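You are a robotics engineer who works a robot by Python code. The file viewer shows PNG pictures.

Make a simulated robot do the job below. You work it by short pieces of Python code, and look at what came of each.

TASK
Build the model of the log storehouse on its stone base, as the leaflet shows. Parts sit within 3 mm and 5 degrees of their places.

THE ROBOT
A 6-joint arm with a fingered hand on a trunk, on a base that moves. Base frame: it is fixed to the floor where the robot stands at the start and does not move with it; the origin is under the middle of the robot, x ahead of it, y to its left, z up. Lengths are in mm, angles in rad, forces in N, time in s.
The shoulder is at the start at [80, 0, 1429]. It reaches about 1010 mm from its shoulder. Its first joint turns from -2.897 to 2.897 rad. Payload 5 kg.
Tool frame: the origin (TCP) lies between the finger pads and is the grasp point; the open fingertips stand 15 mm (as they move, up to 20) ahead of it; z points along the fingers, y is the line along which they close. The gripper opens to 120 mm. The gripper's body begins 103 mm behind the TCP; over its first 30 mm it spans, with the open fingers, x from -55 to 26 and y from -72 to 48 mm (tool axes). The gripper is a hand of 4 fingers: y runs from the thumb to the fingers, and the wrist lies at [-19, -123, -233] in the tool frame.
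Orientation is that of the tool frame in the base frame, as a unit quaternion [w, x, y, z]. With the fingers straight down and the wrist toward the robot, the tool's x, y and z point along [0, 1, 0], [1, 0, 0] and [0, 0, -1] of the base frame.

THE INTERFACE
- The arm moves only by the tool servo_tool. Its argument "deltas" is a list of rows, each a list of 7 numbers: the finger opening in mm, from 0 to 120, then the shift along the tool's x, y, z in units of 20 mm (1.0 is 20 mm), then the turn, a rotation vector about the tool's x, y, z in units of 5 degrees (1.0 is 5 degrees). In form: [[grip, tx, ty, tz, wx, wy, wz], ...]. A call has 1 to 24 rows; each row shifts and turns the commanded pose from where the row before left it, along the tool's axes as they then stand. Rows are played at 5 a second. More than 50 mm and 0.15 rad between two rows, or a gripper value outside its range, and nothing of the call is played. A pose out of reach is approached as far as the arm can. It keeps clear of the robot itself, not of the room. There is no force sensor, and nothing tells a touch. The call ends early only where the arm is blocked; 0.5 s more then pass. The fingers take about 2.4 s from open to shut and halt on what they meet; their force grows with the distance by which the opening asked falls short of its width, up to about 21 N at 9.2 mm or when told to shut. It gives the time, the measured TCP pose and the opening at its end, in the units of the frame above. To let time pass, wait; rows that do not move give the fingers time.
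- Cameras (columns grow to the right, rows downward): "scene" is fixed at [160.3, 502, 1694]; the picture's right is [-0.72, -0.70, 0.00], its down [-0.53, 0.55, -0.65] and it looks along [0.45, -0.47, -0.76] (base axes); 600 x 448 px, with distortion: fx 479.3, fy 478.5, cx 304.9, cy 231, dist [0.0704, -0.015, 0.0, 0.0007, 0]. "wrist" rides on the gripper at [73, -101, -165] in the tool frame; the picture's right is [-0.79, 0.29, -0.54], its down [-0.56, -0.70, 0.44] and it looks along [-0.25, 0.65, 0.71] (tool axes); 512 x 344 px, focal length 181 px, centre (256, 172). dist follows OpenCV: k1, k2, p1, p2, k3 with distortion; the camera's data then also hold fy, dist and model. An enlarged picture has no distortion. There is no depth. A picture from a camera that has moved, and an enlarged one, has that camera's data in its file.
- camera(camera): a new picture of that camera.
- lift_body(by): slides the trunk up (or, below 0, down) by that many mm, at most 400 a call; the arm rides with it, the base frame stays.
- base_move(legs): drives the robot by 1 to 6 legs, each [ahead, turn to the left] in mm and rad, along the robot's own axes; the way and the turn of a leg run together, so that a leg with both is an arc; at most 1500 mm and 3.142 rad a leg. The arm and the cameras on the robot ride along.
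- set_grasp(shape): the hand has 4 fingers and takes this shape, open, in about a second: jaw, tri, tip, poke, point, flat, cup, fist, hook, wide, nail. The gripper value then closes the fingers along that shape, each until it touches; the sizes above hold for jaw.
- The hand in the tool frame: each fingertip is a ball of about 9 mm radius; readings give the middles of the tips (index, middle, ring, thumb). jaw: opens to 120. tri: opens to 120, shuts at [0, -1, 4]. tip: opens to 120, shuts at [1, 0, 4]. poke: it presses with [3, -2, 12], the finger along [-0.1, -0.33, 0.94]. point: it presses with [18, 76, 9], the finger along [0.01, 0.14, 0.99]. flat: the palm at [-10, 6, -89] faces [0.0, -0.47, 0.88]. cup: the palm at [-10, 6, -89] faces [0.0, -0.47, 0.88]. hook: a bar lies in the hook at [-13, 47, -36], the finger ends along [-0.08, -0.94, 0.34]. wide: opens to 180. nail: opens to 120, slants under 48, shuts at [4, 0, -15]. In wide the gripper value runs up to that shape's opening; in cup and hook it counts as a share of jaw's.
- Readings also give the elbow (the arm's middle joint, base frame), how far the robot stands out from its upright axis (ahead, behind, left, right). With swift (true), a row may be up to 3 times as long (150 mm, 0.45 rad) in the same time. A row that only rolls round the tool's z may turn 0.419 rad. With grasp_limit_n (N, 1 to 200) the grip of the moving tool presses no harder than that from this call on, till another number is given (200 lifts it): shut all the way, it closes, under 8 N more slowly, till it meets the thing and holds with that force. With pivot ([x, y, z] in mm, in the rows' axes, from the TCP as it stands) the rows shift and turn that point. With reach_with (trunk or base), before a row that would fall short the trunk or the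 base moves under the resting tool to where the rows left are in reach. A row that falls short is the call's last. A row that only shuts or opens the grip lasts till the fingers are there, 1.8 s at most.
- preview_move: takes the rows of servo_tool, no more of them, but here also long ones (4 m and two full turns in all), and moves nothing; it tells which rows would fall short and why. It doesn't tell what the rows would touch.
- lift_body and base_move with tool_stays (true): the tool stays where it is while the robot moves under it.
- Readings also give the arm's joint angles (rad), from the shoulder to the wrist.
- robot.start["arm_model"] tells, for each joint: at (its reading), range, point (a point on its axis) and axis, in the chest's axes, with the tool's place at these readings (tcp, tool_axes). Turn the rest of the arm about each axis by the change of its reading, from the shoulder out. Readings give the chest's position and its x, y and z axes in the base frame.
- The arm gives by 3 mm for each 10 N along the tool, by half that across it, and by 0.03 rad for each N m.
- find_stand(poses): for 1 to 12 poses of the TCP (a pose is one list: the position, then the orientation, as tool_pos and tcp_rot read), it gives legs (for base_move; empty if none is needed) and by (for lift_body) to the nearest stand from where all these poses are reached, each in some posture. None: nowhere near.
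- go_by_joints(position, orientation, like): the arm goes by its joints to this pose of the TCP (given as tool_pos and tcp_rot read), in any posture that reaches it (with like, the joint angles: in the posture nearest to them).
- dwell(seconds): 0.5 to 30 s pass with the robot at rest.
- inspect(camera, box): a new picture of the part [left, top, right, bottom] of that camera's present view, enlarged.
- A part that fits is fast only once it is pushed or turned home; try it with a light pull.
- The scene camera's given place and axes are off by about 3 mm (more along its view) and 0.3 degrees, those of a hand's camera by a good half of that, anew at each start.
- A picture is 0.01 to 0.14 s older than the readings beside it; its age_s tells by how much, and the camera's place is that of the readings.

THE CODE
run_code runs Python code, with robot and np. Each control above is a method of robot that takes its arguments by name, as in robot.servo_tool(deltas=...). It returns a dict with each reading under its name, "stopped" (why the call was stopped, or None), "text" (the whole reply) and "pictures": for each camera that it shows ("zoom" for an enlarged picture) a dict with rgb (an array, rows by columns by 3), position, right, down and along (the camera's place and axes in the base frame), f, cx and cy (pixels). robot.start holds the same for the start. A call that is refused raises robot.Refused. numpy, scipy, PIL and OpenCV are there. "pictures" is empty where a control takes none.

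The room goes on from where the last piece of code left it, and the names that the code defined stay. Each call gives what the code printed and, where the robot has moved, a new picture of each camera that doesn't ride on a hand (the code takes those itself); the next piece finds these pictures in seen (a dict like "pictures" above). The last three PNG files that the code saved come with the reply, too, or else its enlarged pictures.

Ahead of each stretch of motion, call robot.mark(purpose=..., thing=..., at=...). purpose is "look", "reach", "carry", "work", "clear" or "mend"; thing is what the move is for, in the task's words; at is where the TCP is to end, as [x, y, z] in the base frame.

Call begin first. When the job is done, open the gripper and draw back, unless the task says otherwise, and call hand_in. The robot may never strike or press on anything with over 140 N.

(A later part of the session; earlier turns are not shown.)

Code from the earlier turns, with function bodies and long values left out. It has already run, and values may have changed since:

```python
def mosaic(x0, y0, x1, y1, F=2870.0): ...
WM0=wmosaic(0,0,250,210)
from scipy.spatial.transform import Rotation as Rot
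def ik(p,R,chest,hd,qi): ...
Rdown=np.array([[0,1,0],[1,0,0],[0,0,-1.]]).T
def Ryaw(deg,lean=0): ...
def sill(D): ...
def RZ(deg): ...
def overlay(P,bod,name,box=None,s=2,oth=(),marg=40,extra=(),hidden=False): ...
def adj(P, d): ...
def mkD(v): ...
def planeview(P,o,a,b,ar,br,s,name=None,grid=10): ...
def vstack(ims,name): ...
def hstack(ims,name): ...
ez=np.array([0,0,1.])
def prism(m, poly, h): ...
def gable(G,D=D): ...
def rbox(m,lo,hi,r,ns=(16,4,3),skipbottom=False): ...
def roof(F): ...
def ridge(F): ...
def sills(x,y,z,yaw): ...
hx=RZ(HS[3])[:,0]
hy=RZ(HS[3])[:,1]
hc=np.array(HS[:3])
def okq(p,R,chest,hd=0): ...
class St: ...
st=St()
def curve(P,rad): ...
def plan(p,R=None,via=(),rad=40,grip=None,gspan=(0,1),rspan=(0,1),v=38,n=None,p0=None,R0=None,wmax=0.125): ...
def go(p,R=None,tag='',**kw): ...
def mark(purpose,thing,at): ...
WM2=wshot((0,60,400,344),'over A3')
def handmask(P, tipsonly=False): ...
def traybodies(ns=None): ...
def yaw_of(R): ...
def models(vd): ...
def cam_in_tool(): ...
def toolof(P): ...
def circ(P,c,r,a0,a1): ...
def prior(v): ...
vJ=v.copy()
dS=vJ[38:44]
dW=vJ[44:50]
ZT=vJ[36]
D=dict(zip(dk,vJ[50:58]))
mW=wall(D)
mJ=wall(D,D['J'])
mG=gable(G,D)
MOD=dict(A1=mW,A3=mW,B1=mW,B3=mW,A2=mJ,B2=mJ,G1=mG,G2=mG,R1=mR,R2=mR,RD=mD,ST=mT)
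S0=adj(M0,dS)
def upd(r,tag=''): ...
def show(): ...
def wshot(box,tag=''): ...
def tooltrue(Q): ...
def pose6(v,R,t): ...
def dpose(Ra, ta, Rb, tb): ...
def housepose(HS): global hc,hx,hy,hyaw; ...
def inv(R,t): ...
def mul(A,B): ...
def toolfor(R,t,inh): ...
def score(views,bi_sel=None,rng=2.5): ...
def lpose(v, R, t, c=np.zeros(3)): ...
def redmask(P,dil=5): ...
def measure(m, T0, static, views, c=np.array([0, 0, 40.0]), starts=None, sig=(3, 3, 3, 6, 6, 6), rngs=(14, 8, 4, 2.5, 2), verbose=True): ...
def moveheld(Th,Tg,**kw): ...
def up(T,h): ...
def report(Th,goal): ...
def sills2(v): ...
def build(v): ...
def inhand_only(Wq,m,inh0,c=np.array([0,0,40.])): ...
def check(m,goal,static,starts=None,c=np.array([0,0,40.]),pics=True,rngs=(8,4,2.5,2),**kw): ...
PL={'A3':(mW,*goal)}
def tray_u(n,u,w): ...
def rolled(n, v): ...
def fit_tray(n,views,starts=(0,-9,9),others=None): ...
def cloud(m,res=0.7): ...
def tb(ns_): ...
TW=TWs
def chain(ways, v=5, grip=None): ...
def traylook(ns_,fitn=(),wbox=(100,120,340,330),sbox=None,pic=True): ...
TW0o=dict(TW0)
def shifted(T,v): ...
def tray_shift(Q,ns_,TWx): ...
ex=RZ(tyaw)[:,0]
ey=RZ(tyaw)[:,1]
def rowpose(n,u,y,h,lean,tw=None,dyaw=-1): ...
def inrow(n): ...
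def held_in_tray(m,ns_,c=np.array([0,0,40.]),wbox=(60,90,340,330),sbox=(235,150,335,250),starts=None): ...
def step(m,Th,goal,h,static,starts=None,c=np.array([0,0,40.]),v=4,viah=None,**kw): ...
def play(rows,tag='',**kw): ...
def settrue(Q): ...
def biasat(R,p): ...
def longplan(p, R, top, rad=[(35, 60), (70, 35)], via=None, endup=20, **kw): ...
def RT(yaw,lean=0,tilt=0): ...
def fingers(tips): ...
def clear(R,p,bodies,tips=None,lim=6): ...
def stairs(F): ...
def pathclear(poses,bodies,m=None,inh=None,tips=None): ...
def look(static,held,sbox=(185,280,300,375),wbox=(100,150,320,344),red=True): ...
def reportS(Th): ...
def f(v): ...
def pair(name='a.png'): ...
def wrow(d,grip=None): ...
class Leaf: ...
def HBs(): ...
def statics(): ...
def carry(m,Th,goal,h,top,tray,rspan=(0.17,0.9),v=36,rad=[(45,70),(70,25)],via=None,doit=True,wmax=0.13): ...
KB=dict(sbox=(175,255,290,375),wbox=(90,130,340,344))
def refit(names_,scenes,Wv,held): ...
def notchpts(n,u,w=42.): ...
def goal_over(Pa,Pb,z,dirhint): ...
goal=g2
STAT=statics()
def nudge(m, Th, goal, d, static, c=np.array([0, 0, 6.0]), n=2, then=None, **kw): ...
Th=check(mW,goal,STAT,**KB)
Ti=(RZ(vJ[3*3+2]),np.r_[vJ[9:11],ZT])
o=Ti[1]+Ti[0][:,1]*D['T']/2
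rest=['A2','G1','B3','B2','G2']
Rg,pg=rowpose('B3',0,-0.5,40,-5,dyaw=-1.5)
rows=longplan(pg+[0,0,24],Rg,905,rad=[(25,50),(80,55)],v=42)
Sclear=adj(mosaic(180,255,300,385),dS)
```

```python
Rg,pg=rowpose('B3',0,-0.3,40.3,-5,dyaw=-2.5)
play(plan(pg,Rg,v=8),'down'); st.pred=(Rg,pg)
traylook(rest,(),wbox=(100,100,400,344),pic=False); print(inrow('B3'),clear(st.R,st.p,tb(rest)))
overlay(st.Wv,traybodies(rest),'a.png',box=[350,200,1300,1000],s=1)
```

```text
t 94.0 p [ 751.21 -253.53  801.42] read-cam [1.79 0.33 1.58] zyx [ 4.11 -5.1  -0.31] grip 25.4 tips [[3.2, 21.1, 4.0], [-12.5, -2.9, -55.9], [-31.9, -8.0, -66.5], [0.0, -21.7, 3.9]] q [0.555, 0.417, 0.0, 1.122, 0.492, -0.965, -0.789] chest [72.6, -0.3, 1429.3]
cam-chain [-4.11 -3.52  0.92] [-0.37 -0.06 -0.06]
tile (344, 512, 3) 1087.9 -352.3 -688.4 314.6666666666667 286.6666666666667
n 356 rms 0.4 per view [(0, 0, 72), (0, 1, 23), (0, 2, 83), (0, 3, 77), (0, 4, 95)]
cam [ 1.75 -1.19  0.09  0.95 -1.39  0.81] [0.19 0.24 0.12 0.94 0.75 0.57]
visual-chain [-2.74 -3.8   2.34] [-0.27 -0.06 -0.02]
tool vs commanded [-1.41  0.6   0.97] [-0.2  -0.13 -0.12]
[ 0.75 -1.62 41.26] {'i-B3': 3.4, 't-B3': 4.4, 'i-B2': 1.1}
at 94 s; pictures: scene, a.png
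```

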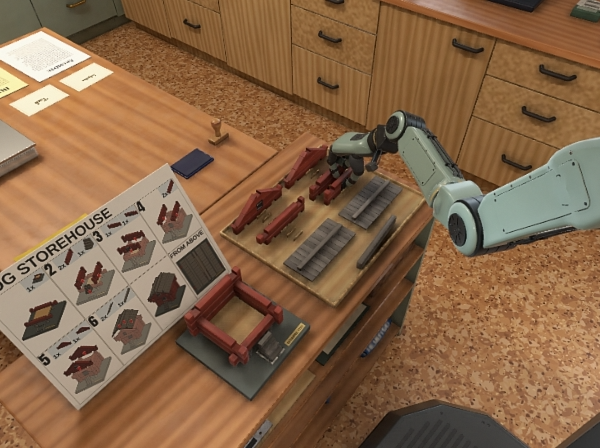

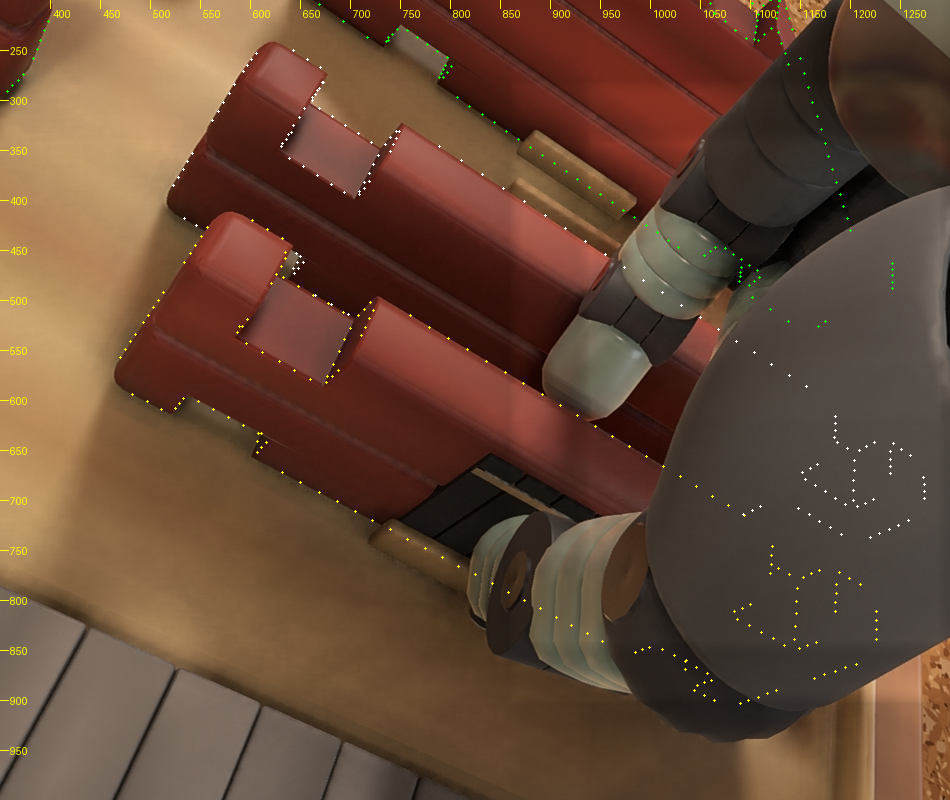

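```python
rows=chain([(st.R,st.p-0.5*ey+1.0*ex-1.0*ez)],v=6,grip=17)+[[3,0,0,0,0,0,0]]*2
play(rows,'pinch B3',grasp_limit_n=12); st.R,st.p=st.pred
st.inh=mul(inv(st.R,st.p),TW['B3'])
goal=goal_over(notchpts('A3',55),notchpts('A1',55),hc[2]+D['H'],hy)
mark('carry','door wall (step 3)',toolfor(*goal,st.inh)[1])
def slowlift(): play(chain([(st.R,st.p+[0,0,z]) for z in (2,5,9,15)],v=6.1),'lift')
slowlift()
rest=['A2','G1','B2','G2']
Th=held_in_tray(mW,rest,wbox=(100,100,400,344),sbox=(270,125,370,225)); print(dpose(*Th,*TW['B3']))
tray_shift(st.Sv,['G2','B2','A2'],TW)
```

```text
t 95.7 p [ 754.09 -254.59  802.31] read-cam [ 0.41  0.09 -1.41] zyx [ 4.09 -5.14 -0.32] grip 12.1 tips [[2.3, 15.0, 5.2], [-11.3, -3.9, -64.0], [-32.6, -6.5, -73.4], [0.7, -13.7, 2.6]] q [0.553, 0.422, 0.0, 1.112, 0.494, -0.96, -0.791] chest [72.7, -0.4, 1429.3]
cam-chain [-2.27 -4.2   2.81] [-0.38 -0.1  -0.08]
notch distance 110.12
t 97.0 p [ 754.72 -254.38  815.83] read-cam [0.28 0.78 0.07] zyx [ 4.17 -5.12 -0.37] grip 12.1 tips [[2.3, 15.0, 5.2], [-10.7, -4.6, -69.2], [-32.9, -5.2, -77.8], [0.7, -13.7, 2.6]] q [0.553, 0.417, 0.0, 1.164, 0.476, -1.0, -0.761] chest [72.6, -0.4, 1429.3]
cam-chain [-1.66 -3.92  1.33] [-0.43 -0.08 -0.01]
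tile (344, 512, 3) 1087.9 -352.3 -688.4 314.6666666666667 286.6666666666667
n 276 rms 0.35 per view [(0, 0, 73), (0, 1, 34), (0, 2, 67), (0, 3, 96)]
cam [ 2.05 -0.21 -0.3  -0.99 -3.47  0.67]
visual-chain [-1.52 -4.85  2.32] [-0.3   0.08  0.04]
tool vs commanded [ 1.24 -1.11 -0.02] [-0.02  0.14  0.05]
   [ 0.2  -0.66  0.08  0.27 -0.14  0.98] 149.5 187
   [ 0.2  -0.66  0.08  0.27 -0.14  0.98] 149.5 187
   [ 0.2  -0.66  0.08  0.27 -0.14  0.98] 149.5 187
   [ 0.2  -0.66  0.08  0.27 -0.14  0.98] 149.5 187
sd [0.07 0.2  0.26 0.2  0.15 0.14]
[-0.96 -1.46 15.06  0.41 -0.14  1.03]
[-0.13  0.04  0.03] (np.float64(303.3898586491088), np.int64(400)) (np.float64(298.89851491044533), np.int64(400))
at 97 s; pictures: scene, a.png
```

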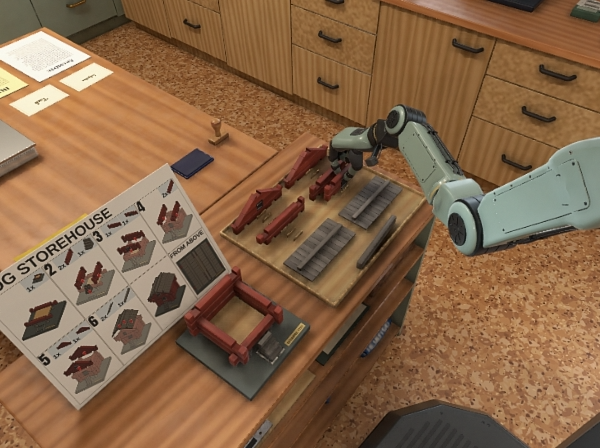

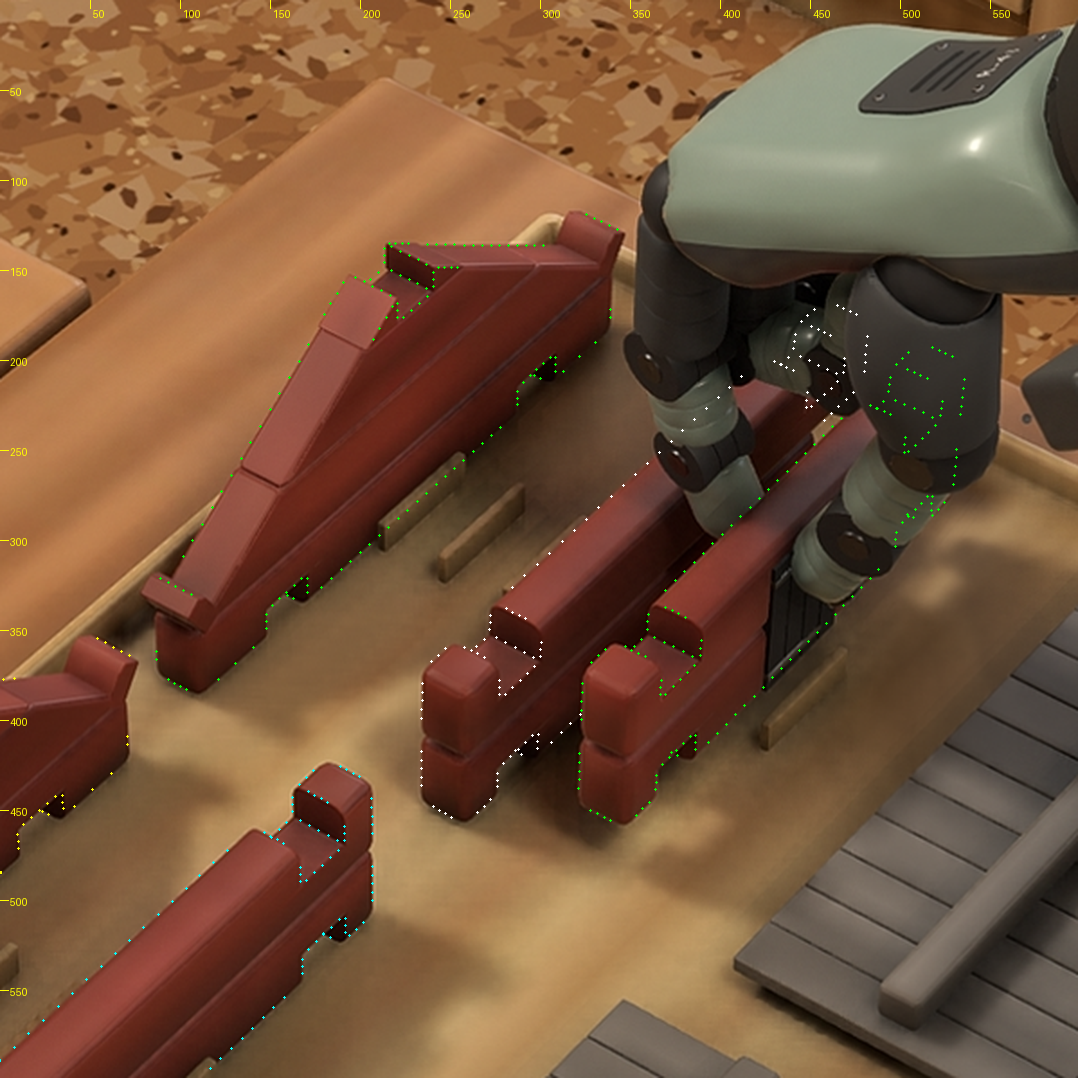

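```python
STAT=statics(); KF=dict(sbox=(195,270,310,385),wbox=(90,110,340,344))
if carry(mW,Th,goal,29,905,rest,v=38):
    Th=check(mW,goal,STAT,starts=[[0,0,0,0,a,b] for a in (0,) for b in (-1.5,1.5)],**KF)
```

```text
22 every row is in reach bias [ 0.85 -3.23  0.03]
{'part-A1': 8.1, 'part-A3': 8.7}
t 101.7 p [564.79 226.   891.08] read-cam [-0.29 -0.9   0.82] zyx [ 4.51 -5.56 -0.27] grip 12.2 tips [[2.3, 15.0, 5.2], [-10.7, -4.6, -69.2], [-32.9, -5.2, -77.8], [0.7, -13.7, 2.6]] q [-0.625, -0.087, 0.0, 2.04, -0.379, -1.311, 0.525] chest [72.4, -0.2, 1429.3]
cam-chain [-1.21 -2.45 -0.96] [-0.26 -0.32  0.07]
tile (344, 512, 3) 1087.9 7.8 -688.4 254.66666666666669 286.6666666666667
wrist fit 224 265 [ 1.5  -1.27  1.34 -0.76 -0.37 -0.42] sd [0.42 0.43 0.15 1.42 1.45 0.88]
visual-chain [ 0.86 -3.13 -0.42] [-0.28 -0.27  0.08]
tool vs commanded [ 0.    0.1  -0.45] [ 0.06 -0.11  0.08]
   [ 0.33  1.02  0.87  0.24 -0.05 -0.45] 121.9 175
   [ 0.36  1.07  1.1   0.13  0.01 -0.38] 121.6 173
sd [0.08 0.23 0.38 0.2  0.16 0.14]
held vs goal [ 0.51  1.08 29.43  0.13 -0.1  -0.37]
 notch 55 [ 0.49  0.72 29.52]
 notch -55 [ 0.5   1.42 29.33]
in hand change [ 0.37  1.19  0.87  0.24 -0.05 -0.45]
at 102 s; pictures: scene, a.png
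```

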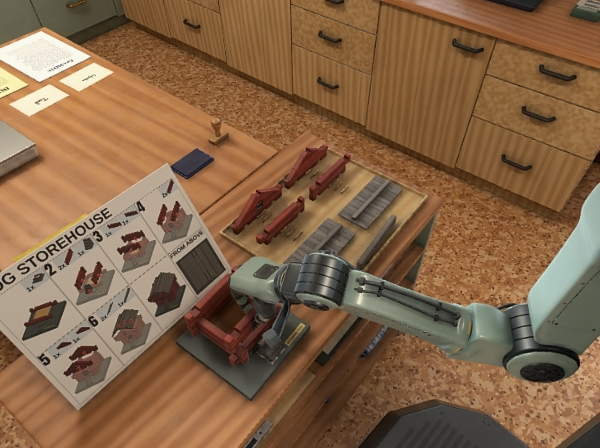

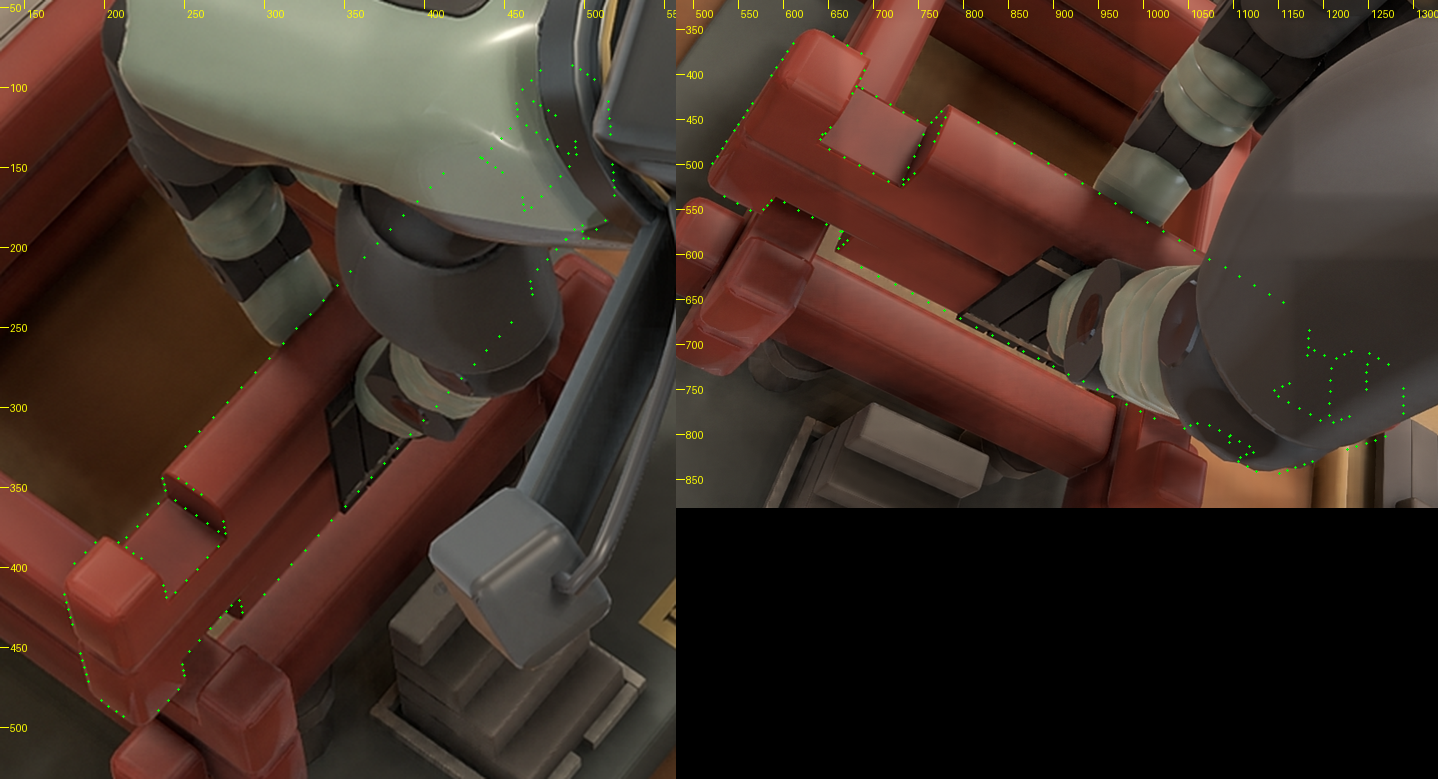

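```python
Wq=refit(['A3','A1','B1'],[(Sclear,[])],st.Wv,[(mW,*Th)]); settrue(Wq)
g2=goal_over(notchpts('A3',55),notchpts('A1',55),hc[2]+D['H'],hy); print(dpose(*g2,*goal)); goal=g2; STAT=statics()
Th=measure(mW,mul((st.R,st.p),st.inh),STAT,[st.Sv,Wq],rngs=(6,3,2),sig=(3,3,0.12,6,6,6)); report(Th,goal)
def check(m,goal,static,starts=None,c=np.array([0,0,40.]),rngs=(8,4,2.5,2),sig=(3,3,0.15,6,6,6),us=(55,-55),**kw):
    Sv,Wv=look(static,[(m,*mul(st.pred,st.inh))],**kw)
    Th=measure(m,mul((st.R,st.p),st.inh),static,[Sv,Wv],starts=starts,c=c,rngs=rngs,sig=sig)
    report(Th,goal); print('in hand change',dpose(*mul(inv(st.R,st.p),Th),*st.inh))
    overlay(Sv,[(m,*Th)],'t1.png',oth=static,s=1.5); overlay(Wv,[(m,*Th)],'t2.png',oth=static,s=0.85); pair()
    st.Sv,st.Wv=Sv,Wv
    return Th
d=dpose(*Th,*goal)
Th=nudge(mW,Th,goal,[-d[0]-0.3,-d[1]-0.7,-4,-d[3],-d[4],-d[5]],STAT,n=1,then=15-(d[2]-4)-0.5,**KF)
```

```text
n 650 rms 0.37 per view [(0, 0, 109), (0, 1, 110), (0, 2, 146), (1, 0, 78), (1, 1, 20), (1, 2, 89), (1, 3, 56), (1, 4, 18)]
[ 0.03 -0.1   0.02 -0.32 -0.1   0.  ]
A3 [-0.   -0.    0.04 -0.06  0.15 -0.04] sd [0.14 0.08 0.22 0.12 0.12 0.06]
A1 [-0.11  0.03 -0.09 -0.01  0.04  0.02] sd [0.16 0.14 0.28 0.17 0.14 0.09]
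B1 [ 0.    0.05  0.05  0.11  0.03 -0.02] sd [0.09 0.13 0.2  0.16 0.1  0.08]
visual-chain [ 0.89 -3.12 -0.39] [-0.28 -0.25  0.07]
notch distance 110.19
[-0.02 -0.01  0.    0.    0.    0.09]
   [ 0.21 -0.37  0.02  0.09 -0.15  0.63] 120.3 171
sd [0.05 0.2  0.19 0.22 0.12 0.17]
held vs goal [ 0.49 -0.42 28.6  -0.   -0.19  0.61]
 notch 55 [ 0.46  0.16 28.78]
 notch -55 [ 0.47 -1.01 28.41]
t 103.0 p [564.45 225.56 879.31] read-cam [0.75 1.24 0.29] zyx [ 4.03 -5.64 -0.33] grip 12.2 tips [[2.3, 15.0, 5.2], [-10.7, -4.6, -69.2], [-32.9, -5.2, -77.8], [0.7, -13.7, 2.6]] q [-0.628, -0.094, 0.0, 2.011, -0.389, -1.279, 0.552] chest [72.5, -0.1, 1429.3]
cam-chain [-1.83 -2.36  1.36] [-0.12 -0.38  0.2 ]
tile (344, 512, 3) 1087.9 7.8 -688.4 254.66666666666669 286.6666666666667
wrist fit 202 229 [ 0.09 -0.57  1.25  1.95 -0.69  1.19] sd [0.39 0.42 0.14 1.41 1.38 0.89]
visual-chain [-0.29 -1.98  0.94] [-0.01 -0.46  0.24]
tool vs commanded [-1.24  1.21  1.32] [ 0.27 -0.21  0.17]
   [-0.05  0.42  0.24 -0.39  0.24 -0.26] 137.8 174
sd [0.06 0.18 0.21 0.17 0.13 0.13]
held vs goal [ 1.01  0.33 16.08 -0.63  0.   -0.09]
 notch 55 [ 1.01  0.31 16.08]
 notch -55 [ 1.01  0.48 16.08]
in hand change [-0.22  0.15  0.24 -0.39  0.24 -0.26]
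at 103 s; pictures: scene, a.png
```

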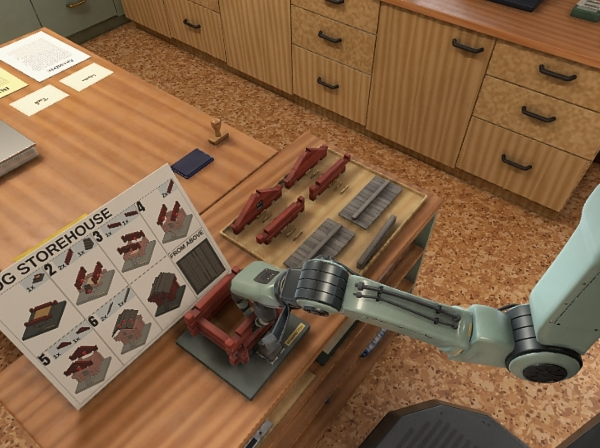

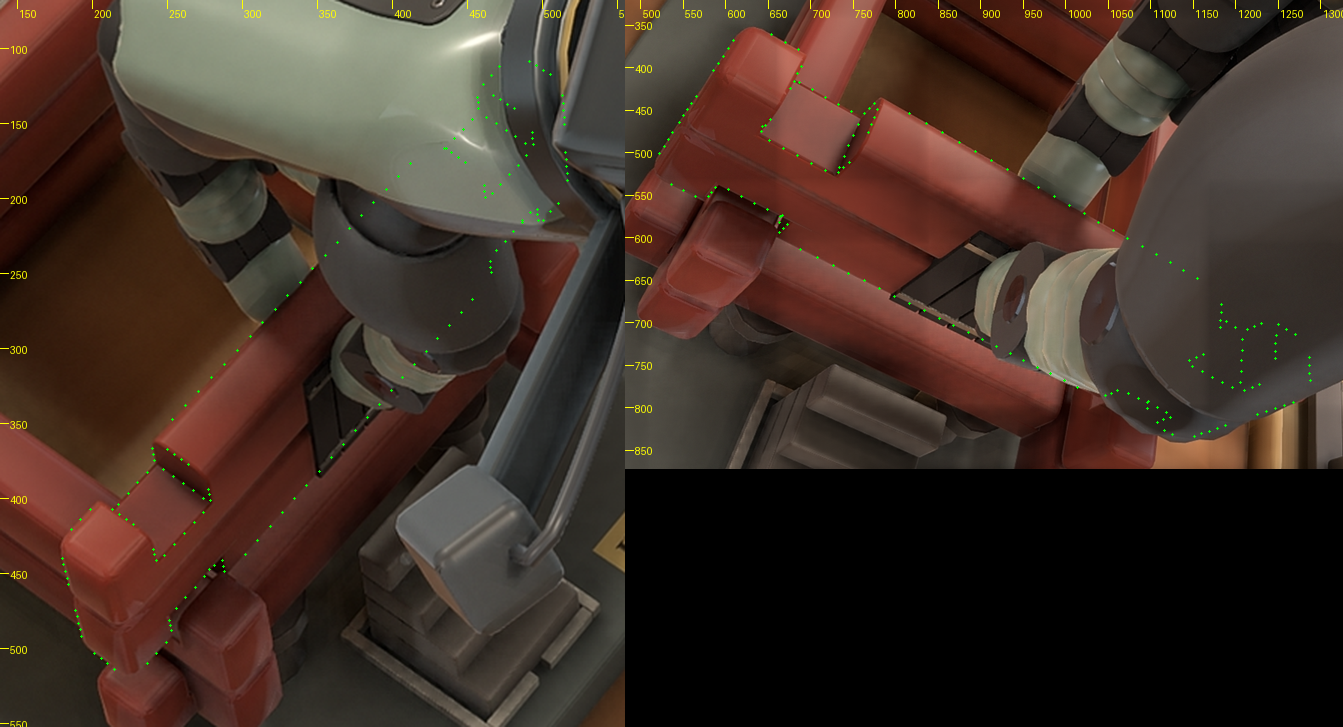

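```python
import inspect as _i
Th=nudge(mW,Th,goal,[-1.0,-0.35,-2,0.3,0,0],STAT,n=1,then=-7,**KF)
```

```text
t 104.1 p [564.52 225.5  869.  ] read-cam [1.98 0.2  0.3 ] zyx [ 3.52 -5.24 -0.61] grip 13.9 tips [[2.3, 15.0, 5.2], [-11.1, -3.7, -69.1], [-32.9, -5.2, -77.8], [0.7, -13.7, 2.6]] q [-0.632, -0.091, 0.0, 1.983, -0.4, -1.267, 0.567] chest [72.6, 0.1, 1429.3]
cam-chain [-2.37 -1.51  0.05] [-0.39 -0.3  -0.33]
tile (344, 512, 3) 1087.9 7.8 -688.4 254.66666666666669 286.6666666666667
wrist fit 186 219 [ 0.13 -1.11  0.97  2.46  2.93  1.98] sd [0.38 0.47 0.15 1.61 1.39 1.04]
visual-chain [-0.4  -1.26  0.52] [-0.37 -0.54 -0.41]
tool vs commanded [-0.19  0.72 -0.42] [-0.36 -0.08 -0.65]
   [-0.13 -0.08  0.19  1.4   0.69  0.41] 110.1 154
sd [0.07 0.17 0.24 0.17 0.15 0.14]
held vs goal [-0.15  0.96  6.86  1.04  1.06 -0.33]
 notch 55 [-0.05  0.54  5.84]
 notch -55 [-0.03  1.16  7.87]
in hand change [-0.62  0.89  0.2   1.4   0.69  0.41]
at 104 s; pictures: scene, a.png
```

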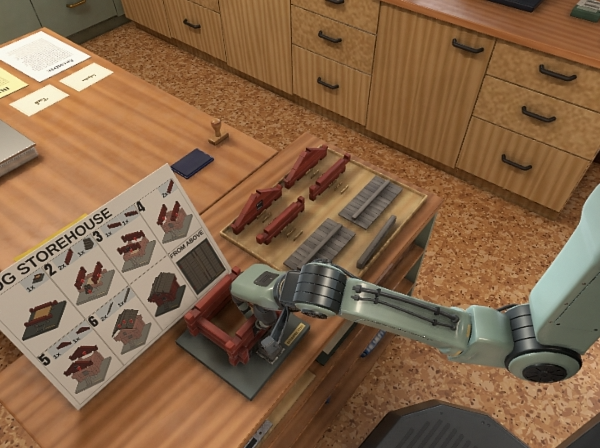

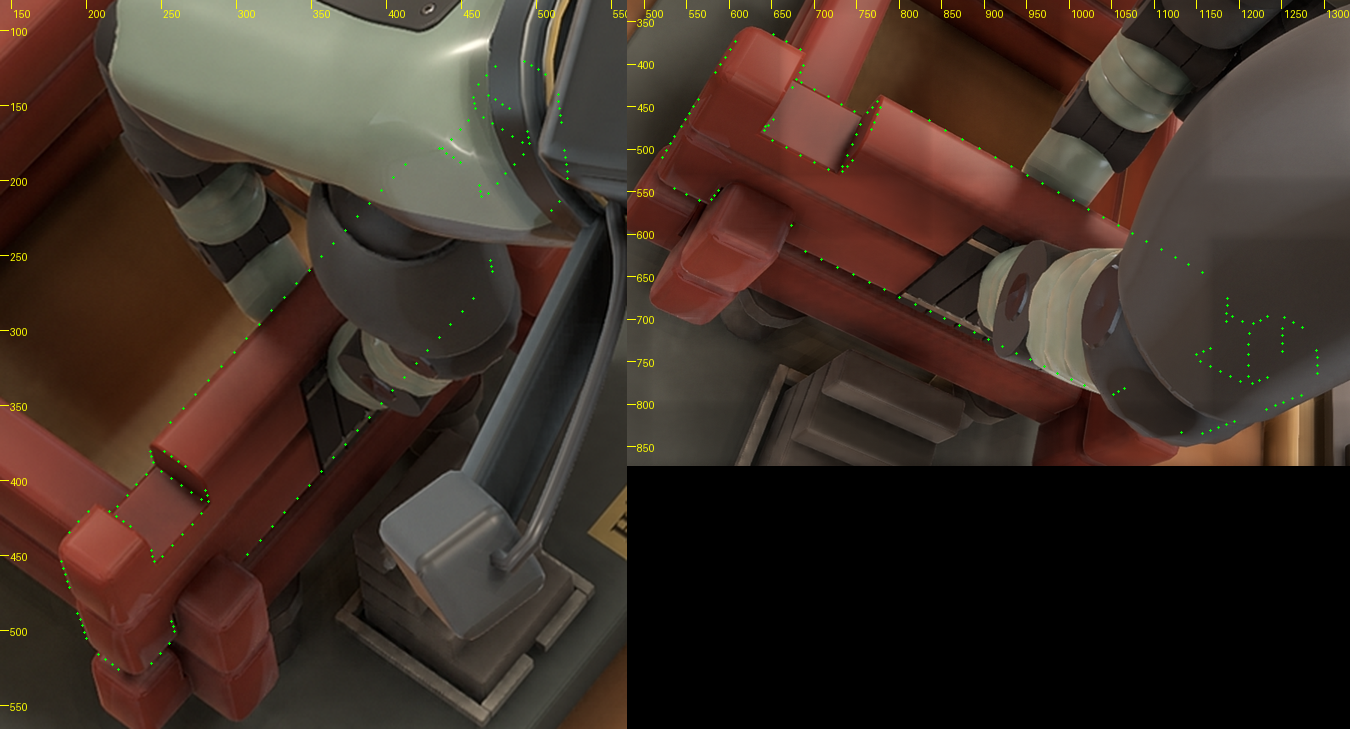

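```python
st.inh=mul(inv(st.R,st.p),Th)
play(chain([(st.R,st.p+[0,0,-7.3]-goal[0][:,1]*0.4)],v=3))
Th=check(mW,goal,STAT,**KF)
```

```text
t 105.0 p [566.04 224.44 863.34] read-cam [-0.44  1.56 -0.04] zyx [ 3.57 -5.27 -0.6 ] grip 14.0 tips [[2.3, 15.0, 5.2], [-11.1, -3.7, -69.1], [-32.9, -5.2, -77.8], [0.7, -13.7, 2.6]] q [-0.627, -0.094, 0.0, 1.965, -0.4, -1.246, 0.571] chest [72.3, -0.1, 1429.3]
cam-chain [-1.17 -2.67  1.69] [-0.38 -0.33 -0.28]
tile (344, 512, 3) 1087.9 7.8 -688.4 254.66666666666669 286.6666666666667
wrist fit 171 212 [-1.16  0.05  1.46  2.78  3.38  0.86] sd [0.36 0.46 0.21 1.68 1.35 1.09]
visual-chain [ 0.15 -2.31  0.62] [-0.41 -0.58 -0.32]
tool vs commanded [ 0.49 -1.    0.1 ] [-0.04 -0.04  0.09]
   [ 0.35  0.38  0.37  0.68 -1.37 -0.79] 106.5 154
sd [0.06 0.17 0.23 0.2  0.14 0.15]
held vs goal [ 0.07  1.03  0.02  1.69 -0.26 -1.05]
 notch 55 [ 0.04 -0.16  0.25]
 notch -55 [ 0.06  1.87 -0.21]
in hand change [ 1.31  0.85  0.38  0.68 -1.37 -0.79]
at 105 s; pictures: scene, a.png
```

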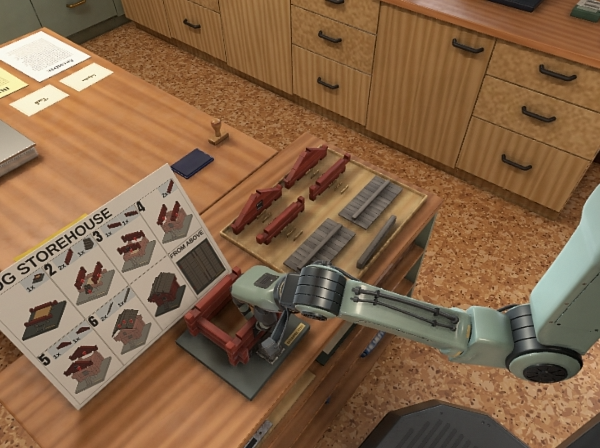

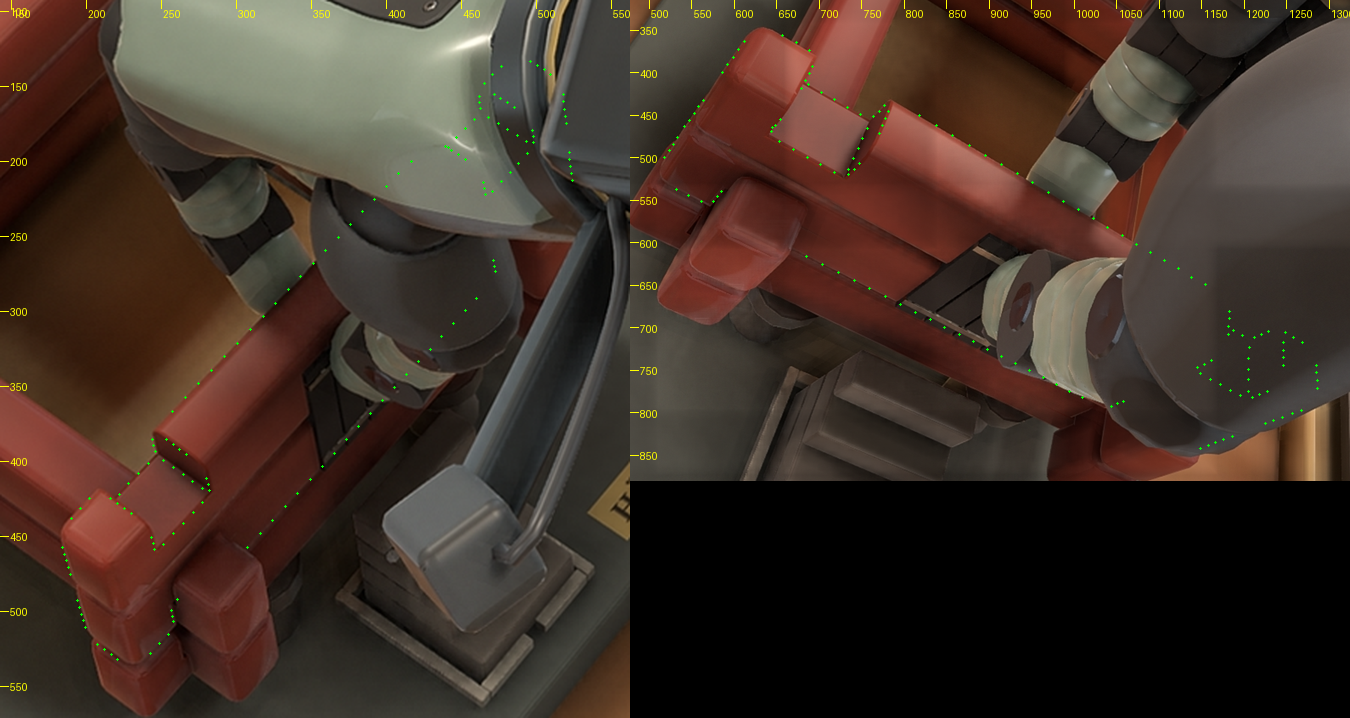

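```python
PL['B3']=Th
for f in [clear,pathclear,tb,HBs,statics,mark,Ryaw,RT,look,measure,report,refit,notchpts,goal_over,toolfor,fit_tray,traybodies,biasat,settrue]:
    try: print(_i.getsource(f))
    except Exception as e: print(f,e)
print({k:(np.round(v[1],1),np.round(np.degrees(Rot.from_matrix(v[0]).as_euler('ZYX')),1)) for k,v in TW.items()})
print({k:(np.round(v[1],1),np.round(np.degrees(Rot.from_matrix(v[0]).as_euler('ZYX')),1)) for k,v in TW0o.items()})
print({k:(np.round(v[1],1),np.round(np.degrees(Rot.from_matrix(v[0]).as_euler('ZYX')),1)) for k,v in PL.items()})
print(type(mJ), MOD.keys())
```

```text
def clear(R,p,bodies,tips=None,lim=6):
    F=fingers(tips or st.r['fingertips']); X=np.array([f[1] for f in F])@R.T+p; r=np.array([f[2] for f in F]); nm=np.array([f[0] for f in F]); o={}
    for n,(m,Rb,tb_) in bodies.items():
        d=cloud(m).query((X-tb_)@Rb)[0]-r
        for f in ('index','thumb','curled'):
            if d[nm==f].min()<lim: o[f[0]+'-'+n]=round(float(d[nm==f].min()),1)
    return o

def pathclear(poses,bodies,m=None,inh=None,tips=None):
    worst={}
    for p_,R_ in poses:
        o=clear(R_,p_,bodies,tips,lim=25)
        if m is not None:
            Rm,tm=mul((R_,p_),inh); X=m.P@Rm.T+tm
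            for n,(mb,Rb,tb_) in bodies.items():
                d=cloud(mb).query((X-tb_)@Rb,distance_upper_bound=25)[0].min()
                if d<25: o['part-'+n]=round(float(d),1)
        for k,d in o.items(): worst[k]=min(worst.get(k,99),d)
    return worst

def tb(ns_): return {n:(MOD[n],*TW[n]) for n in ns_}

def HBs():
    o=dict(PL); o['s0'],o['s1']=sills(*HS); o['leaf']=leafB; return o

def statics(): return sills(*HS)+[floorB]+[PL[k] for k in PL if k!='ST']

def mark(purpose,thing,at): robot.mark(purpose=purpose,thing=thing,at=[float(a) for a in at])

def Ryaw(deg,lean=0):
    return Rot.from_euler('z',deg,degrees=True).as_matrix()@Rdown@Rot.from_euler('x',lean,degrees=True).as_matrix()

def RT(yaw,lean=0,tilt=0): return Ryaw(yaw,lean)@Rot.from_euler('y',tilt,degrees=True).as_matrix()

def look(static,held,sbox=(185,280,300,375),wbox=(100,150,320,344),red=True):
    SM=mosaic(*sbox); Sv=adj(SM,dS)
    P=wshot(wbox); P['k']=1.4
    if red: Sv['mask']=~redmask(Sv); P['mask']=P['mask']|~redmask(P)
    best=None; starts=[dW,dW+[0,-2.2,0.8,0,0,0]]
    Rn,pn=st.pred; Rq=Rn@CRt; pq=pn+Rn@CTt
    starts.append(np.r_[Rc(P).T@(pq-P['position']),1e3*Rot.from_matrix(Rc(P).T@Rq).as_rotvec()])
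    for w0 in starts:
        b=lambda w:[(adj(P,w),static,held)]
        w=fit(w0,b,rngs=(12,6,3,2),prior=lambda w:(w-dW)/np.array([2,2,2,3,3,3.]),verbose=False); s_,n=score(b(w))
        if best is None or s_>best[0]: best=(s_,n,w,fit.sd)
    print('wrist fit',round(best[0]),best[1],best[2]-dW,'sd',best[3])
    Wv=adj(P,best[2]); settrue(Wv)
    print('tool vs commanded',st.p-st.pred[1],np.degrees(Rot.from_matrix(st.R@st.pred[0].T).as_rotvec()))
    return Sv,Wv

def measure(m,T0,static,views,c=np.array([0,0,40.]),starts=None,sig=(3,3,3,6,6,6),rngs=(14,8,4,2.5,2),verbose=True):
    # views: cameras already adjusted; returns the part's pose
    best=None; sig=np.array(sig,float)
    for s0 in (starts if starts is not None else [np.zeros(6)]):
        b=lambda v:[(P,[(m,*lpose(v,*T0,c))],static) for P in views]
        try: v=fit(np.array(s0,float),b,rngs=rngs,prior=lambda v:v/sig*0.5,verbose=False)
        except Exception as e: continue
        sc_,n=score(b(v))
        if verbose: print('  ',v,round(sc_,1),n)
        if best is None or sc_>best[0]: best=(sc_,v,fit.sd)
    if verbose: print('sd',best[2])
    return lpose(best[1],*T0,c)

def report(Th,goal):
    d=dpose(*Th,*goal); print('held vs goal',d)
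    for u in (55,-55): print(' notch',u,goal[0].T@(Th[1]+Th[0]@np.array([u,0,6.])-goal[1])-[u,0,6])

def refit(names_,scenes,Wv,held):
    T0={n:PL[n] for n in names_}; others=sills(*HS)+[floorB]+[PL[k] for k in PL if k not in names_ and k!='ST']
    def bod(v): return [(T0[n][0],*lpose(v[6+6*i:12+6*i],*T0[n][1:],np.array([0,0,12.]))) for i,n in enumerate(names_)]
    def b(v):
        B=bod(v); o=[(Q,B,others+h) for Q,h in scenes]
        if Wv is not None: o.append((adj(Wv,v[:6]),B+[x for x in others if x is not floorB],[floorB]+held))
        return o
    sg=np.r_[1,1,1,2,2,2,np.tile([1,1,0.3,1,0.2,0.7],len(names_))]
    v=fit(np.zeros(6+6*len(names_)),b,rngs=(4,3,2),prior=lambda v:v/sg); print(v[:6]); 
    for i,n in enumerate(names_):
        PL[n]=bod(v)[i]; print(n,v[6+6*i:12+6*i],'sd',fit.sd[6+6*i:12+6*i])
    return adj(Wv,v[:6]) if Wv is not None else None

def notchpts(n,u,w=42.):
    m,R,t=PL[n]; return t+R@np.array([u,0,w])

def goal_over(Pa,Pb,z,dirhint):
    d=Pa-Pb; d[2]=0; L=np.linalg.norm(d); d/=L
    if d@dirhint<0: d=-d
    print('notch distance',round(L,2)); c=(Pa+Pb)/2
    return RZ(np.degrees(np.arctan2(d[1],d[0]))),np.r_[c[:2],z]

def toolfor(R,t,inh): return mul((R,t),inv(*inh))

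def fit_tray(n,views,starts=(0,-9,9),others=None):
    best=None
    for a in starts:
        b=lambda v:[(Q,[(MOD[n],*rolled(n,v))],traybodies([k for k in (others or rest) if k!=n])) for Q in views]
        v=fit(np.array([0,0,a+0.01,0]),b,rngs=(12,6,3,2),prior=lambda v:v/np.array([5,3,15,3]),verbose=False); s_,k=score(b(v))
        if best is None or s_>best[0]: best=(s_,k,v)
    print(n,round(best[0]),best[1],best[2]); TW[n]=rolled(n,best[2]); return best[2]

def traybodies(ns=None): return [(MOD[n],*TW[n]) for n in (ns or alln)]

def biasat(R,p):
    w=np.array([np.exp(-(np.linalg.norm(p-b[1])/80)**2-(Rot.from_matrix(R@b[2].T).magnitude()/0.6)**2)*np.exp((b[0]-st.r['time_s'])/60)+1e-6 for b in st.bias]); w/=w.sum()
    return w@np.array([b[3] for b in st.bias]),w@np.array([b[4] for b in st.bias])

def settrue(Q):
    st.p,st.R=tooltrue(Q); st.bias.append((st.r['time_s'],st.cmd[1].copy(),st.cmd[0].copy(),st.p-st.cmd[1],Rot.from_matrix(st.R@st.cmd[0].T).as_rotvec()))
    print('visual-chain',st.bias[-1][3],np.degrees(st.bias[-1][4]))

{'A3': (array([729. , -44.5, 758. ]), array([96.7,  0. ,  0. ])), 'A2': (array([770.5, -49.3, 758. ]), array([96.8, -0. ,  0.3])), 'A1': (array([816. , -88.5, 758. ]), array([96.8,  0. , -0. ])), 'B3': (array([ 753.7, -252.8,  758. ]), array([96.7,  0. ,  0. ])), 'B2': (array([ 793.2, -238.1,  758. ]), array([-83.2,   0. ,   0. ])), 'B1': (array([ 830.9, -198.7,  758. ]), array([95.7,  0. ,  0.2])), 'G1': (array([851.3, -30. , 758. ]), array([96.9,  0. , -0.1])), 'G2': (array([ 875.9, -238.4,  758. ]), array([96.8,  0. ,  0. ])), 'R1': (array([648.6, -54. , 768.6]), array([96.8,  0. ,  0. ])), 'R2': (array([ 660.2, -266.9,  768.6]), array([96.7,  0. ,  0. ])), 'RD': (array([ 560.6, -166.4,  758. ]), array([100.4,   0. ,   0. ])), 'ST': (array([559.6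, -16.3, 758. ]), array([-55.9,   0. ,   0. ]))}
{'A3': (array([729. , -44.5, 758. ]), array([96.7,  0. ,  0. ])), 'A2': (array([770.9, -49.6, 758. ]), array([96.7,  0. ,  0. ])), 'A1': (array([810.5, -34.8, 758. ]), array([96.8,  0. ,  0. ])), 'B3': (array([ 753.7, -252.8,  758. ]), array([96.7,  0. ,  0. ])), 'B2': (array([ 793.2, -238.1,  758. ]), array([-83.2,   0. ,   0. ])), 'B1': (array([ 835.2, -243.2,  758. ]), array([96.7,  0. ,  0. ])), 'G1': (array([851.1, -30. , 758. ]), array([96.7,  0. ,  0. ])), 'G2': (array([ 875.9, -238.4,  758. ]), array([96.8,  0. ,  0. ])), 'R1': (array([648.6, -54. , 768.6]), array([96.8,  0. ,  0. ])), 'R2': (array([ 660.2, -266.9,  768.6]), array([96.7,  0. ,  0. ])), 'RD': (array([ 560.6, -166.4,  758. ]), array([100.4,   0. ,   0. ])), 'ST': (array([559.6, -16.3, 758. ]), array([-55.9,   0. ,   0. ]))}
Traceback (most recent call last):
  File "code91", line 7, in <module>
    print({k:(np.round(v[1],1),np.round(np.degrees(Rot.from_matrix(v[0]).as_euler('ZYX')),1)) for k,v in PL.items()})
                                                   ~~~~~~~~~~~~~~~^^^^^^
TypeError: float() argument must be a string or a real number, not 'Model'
at 105 s; pictures: none, as the robot has not moved
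```

```python
PL['B3']=(mW,*Th)
for k,v in PL.items():
    print(k, hx@(v[2]-hc), hy@(v[2]-hc), v[2][2]-hc[2], np.round(np.degrees(Rot.from_matrix(v[1]).as_euler('ZYX')),2))
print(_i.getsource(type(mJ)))
print(mJ.P.min(0),mJ.P.max(0), mW.P.min(0), mW.P.max(0), mG.P.min(0), mG.P.max(0))
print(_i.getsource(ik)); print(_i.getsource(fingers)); print(st.r['fingertips'])
for b in st.bias[-14:]: print(round(b[0],1),b[1].round(0),np.round(np.degrees(Rot.from_matrix(b[2]@Rdown.T).as_euler('ZYX'))[0]),b[3].round(1),np.degrees(b[4]).round(2))
```

```text
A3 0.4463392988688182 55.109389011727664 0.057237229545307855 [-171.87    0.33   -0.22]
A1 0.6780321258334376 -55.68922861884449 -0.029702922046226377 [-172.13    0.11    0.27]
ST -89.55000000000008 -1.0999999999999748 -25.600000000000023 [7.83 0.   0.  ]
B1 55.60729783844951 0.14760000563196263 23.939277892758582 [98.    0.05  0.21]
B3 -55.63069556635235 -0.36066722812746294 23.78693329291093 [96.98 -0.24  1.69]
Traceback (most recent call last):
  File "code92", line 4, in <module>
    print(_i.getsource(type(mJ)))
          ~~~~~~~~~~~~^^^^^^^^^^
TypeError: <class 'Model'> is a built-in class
at 105 s; pictures: none, as the robot has not moved
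```

```python
from PIL import Image
a=robot.inspect(camera='scene',box=[215,135,365,255])['pictures']['zoom']['rgb']; Image.fromarray(a).save('z1.png')
a=robot.inspect(camera='scene',box=[130,165,230,265])['pictures']['zoom']['rgb']; Image.fromarray(a).save('z2.png')
a=robot.inspect(camera='scene',box=[45,290,175,400])['pictures']['zoom']['rgb']; Image.fromarray(a).save('z3.png')
```

```text
at 105 s; pictures: z1.png, z2.png, z3.png
```

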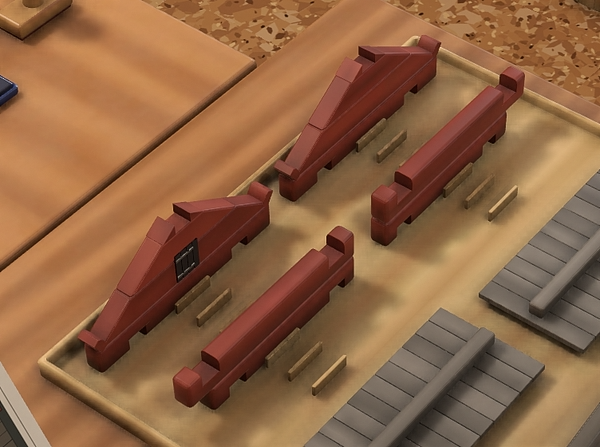

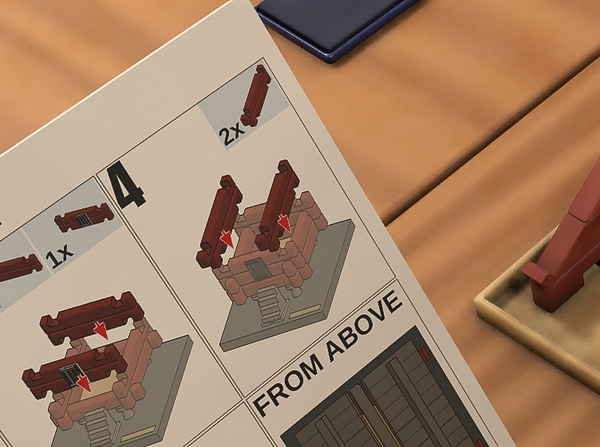

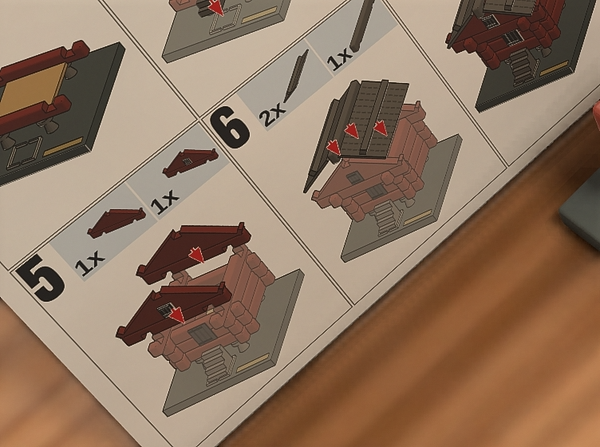

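```python
print(mJ.P.min(0),mJ.P.max(0), mW.P.min(0), mW.P.max(0), mG.P.min(0), mG.P.max(0))
print(st.r['fingertips'])
for b in st.bias[-22:]: print(round(b[0],1),b[1].round(0),np.round(np.degrees(Rot.from_matrix(b[2]@Rdown.T).as_euler('ZYX'))[0]),b[3].round(1),np.degrees(b[4]).round(2))
print([ (j['range']) for j in robot.start['arm_model']['joints']] if 'joints' in robot.start['arm_model'] else robot.start['arm_model'])
print(st.r.keys())
```

```text
[-73.36  -7.9    0.  ] [98.33  7.9  47.53] [-73.36  -7.9    0.  ] [73.36  7.9  47.53] [-94.29  -7.9    0.  ] [94.29  7.9  78.38]
[[2.3, 15.0, 5.2], [-11.1, -3.7, -69.1], [-32.9, -5.2, -77.8], [0.7, -13.7, 2.6]]
60.7 [537. 224. 792.] 99.0 [0.9 1.  2.5] [-0.12  0.03 -0.31]
61.1 [537. 224. 795.] 99.0 [ 0.9  0.7 -0.2] [-0.13  0.07 -0.34]
62.4 [537. 223. 792.] 99.0 [0.1 0.1 0.5] [-0.24  0.02 -0.35]
68.7 [ 827. -176.  825.] 6.0 [-0.4 -5.6  2.2] [ 0.06 -0.06 -0.34]
71.1 [ 828. -170.  800.] 6.0 [-2.8 -4.   2.4] [-0.11  0.14  0.09]
73.4 [ 824. -108.  800.] 6.0 [-2.4 -4.   2.3] [-0.16  0.16  0.1 ]
76.2 [ 833. -191.  800.] 5.0 [-2.9 -3.8  2.6] [-0.22 -0.19 -0.08]
78.9 [ 834. -193.  815.] 5.0 [-3.1 -3.9  2.8] [-0.26 -0.18 -0.13]
83.6 [676. 244. 894.] 5.0 [ 1.9 -3.7 -0.9] [-0.41 -0.07  0.06]
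83.6 [676. 244. 894.] 5.0 [ 1.8 -3.7 -0.7] [-0.39 -0.05  0.03]
84.6 [675. 248. 880.] 6.0 [-0.2 -2.4  0.9] [-0.15 -0.29 -0.11]
85.3 [676. 246. 879.] 6.0 [ 0.3 -3.7  0.4] [-0.47 -0.16 -0.18]
86.4 [676. 247. 871.] 6.0 [ 0.9 -3.2  0.1] [-0.33 -0.12  0.08]
87.4 [676. 247. 864.] 6.0 [ 0.4 -2.6  0.4] [-0.28 -0.28  0.12]
92.9 [ 756. -250.  823.] 5.0 [-1.3 -4.4  1.4] [-0.07  0.06  0.1 ]
94.0 [ 755. -250.  801.] 4.0 [-2.7 -3.8  2.3] [-0.27 -0.06 -0.02]
97.0 [ 756. -250.  814.] 4.0 [-1.5 -4.9  2.3] [-0.3   0.08  0.04]
101.7 [566. 228. 892.] 4.0 [ 0.9 -3.1 -0.4] [-0.28 -0.27  0.08]
101.7 [566. 228. 892.] 4.0 [ 0.9 -3.1 -0.4] [-0.28 -0.25  0.07]
103.0 [566. 228. 878.] 4.0 [-0.3 -2.   0.9] [-0.01 -0.46  0.24]
104.1 [567. 227. 869.] 4.0 [-0.4 -1.3  0.5] [-0.37 -0.54 -0.41]
105.0 [567. 227. 862.] 4.0 [ 0.2 -2.3  0.6] [-0.41 -0.58 -0.32]
{'at': [1.1753, 0.5318, 0.0, 1.84673, 0.65694, -2.00085, -0.77807], 'range': [[-2.86234, 2.86234], [-1.15192, 2.16421], [0.0, 0.0], [0.03491, 2.56563], [-2.86234, 2.86234], [-2.00713, 2.00713], [-3.00197, 3.00197]], 'point': [[79.9, 0.3, 105.1], [79.9, 0.2, 0.1], [103.8, -56.9, -105.2], [172.3, -221.1, -331.2], [212.0, -316.3, -279.3], [273.6, -463.7, -112.3], [315.7, -463.7, -168.2]], 'axis': [[0.0001, -0.0002, -1.0], [-0.9228, -0.3852, 0.0], [0.0, 0.0, 0.0], [-0.9228, -0.3852, 0.0], [0.2662, -0.6377, 0.7228], [-0.5608, -0.7124, -0.422], [0.6016, -0.0004, -0.7988]], 'slides': [False, False, False, False, False, False, False], 'tcp': [396.4, -444.3, -345.3], 'tool_axes': [[0.0001, 1.0, -0.0004], [1.0, -0.0001, -0.0003], [-0.0003, -0.0004, -1.0]]}
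dict_keys(['stopped', 'text', 'time_s', 'tool_pos', 'tcp_rot', 'gripper_width', 'shape', 'fingertips', 'joint angles', 'elbow', "joints allow a turn about the tool's z of", 'trunk travel left (down, up)', 'robot x, y, heading', 'stands out', 'chest position', 'chest axes', 'pictures'])
at 105 s; pictures: none, as the robot has not moved
```

```python
def reach(p,R,ch,q0=None):
    best=None
    for qi in ([q0] if q0 is not None else [])+[st.r['joint angles'],[-0.3,0.2,0,1.5,0.5,-1.2,1.5],[-0.3,0.2,0,1.5,-0.5,-1.2,-1.5],[0.2,0.2,0,1.5,-0.2,-1.2,0]]:
        q,e=ik(np.array(p,float),R,np.array([72.5,0,ch]),0,qi)
        if best is None or e<best[1]-0.05: best=(q,e)
    return best
def tab(nm,p,R,chs=(1360,1400,1429,1480,1520,1555)):
    print(nm,np.round(p))
    for ch in chs:
        q,e=reach(p,R,ch); print('   ',ch,round(e,1),q.round(2))
zJ=hc[2]+2*H+43
for side,sy in (('L',55),('R',-55)):
    for yaw in (97.8,-82.2):
        tab(f'{side} {yaw}',hc+hy*sy-hx*6+[0,0,2*H+44+30],Ryaw(yaw,-4))
tab('pick A2',TW['A2'][1]+[0,6,44],Ryaw(5,-4))
tab('pick B2',TW['B2'][1]+[0,-6,44],Ryaw(5,-4))
tab('pick B2 rev',TW['B2'][1]+[0,-6,44],Ryaw(185,-4))
```

```text
Traceback (most recent call last):
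  File "code95", line 11, in <module>
    zJ=hc[2]+2*H+43
               ^
NameError: name 'H' is not defined
at 105 s; pictures: none, as the robot has not moved
```

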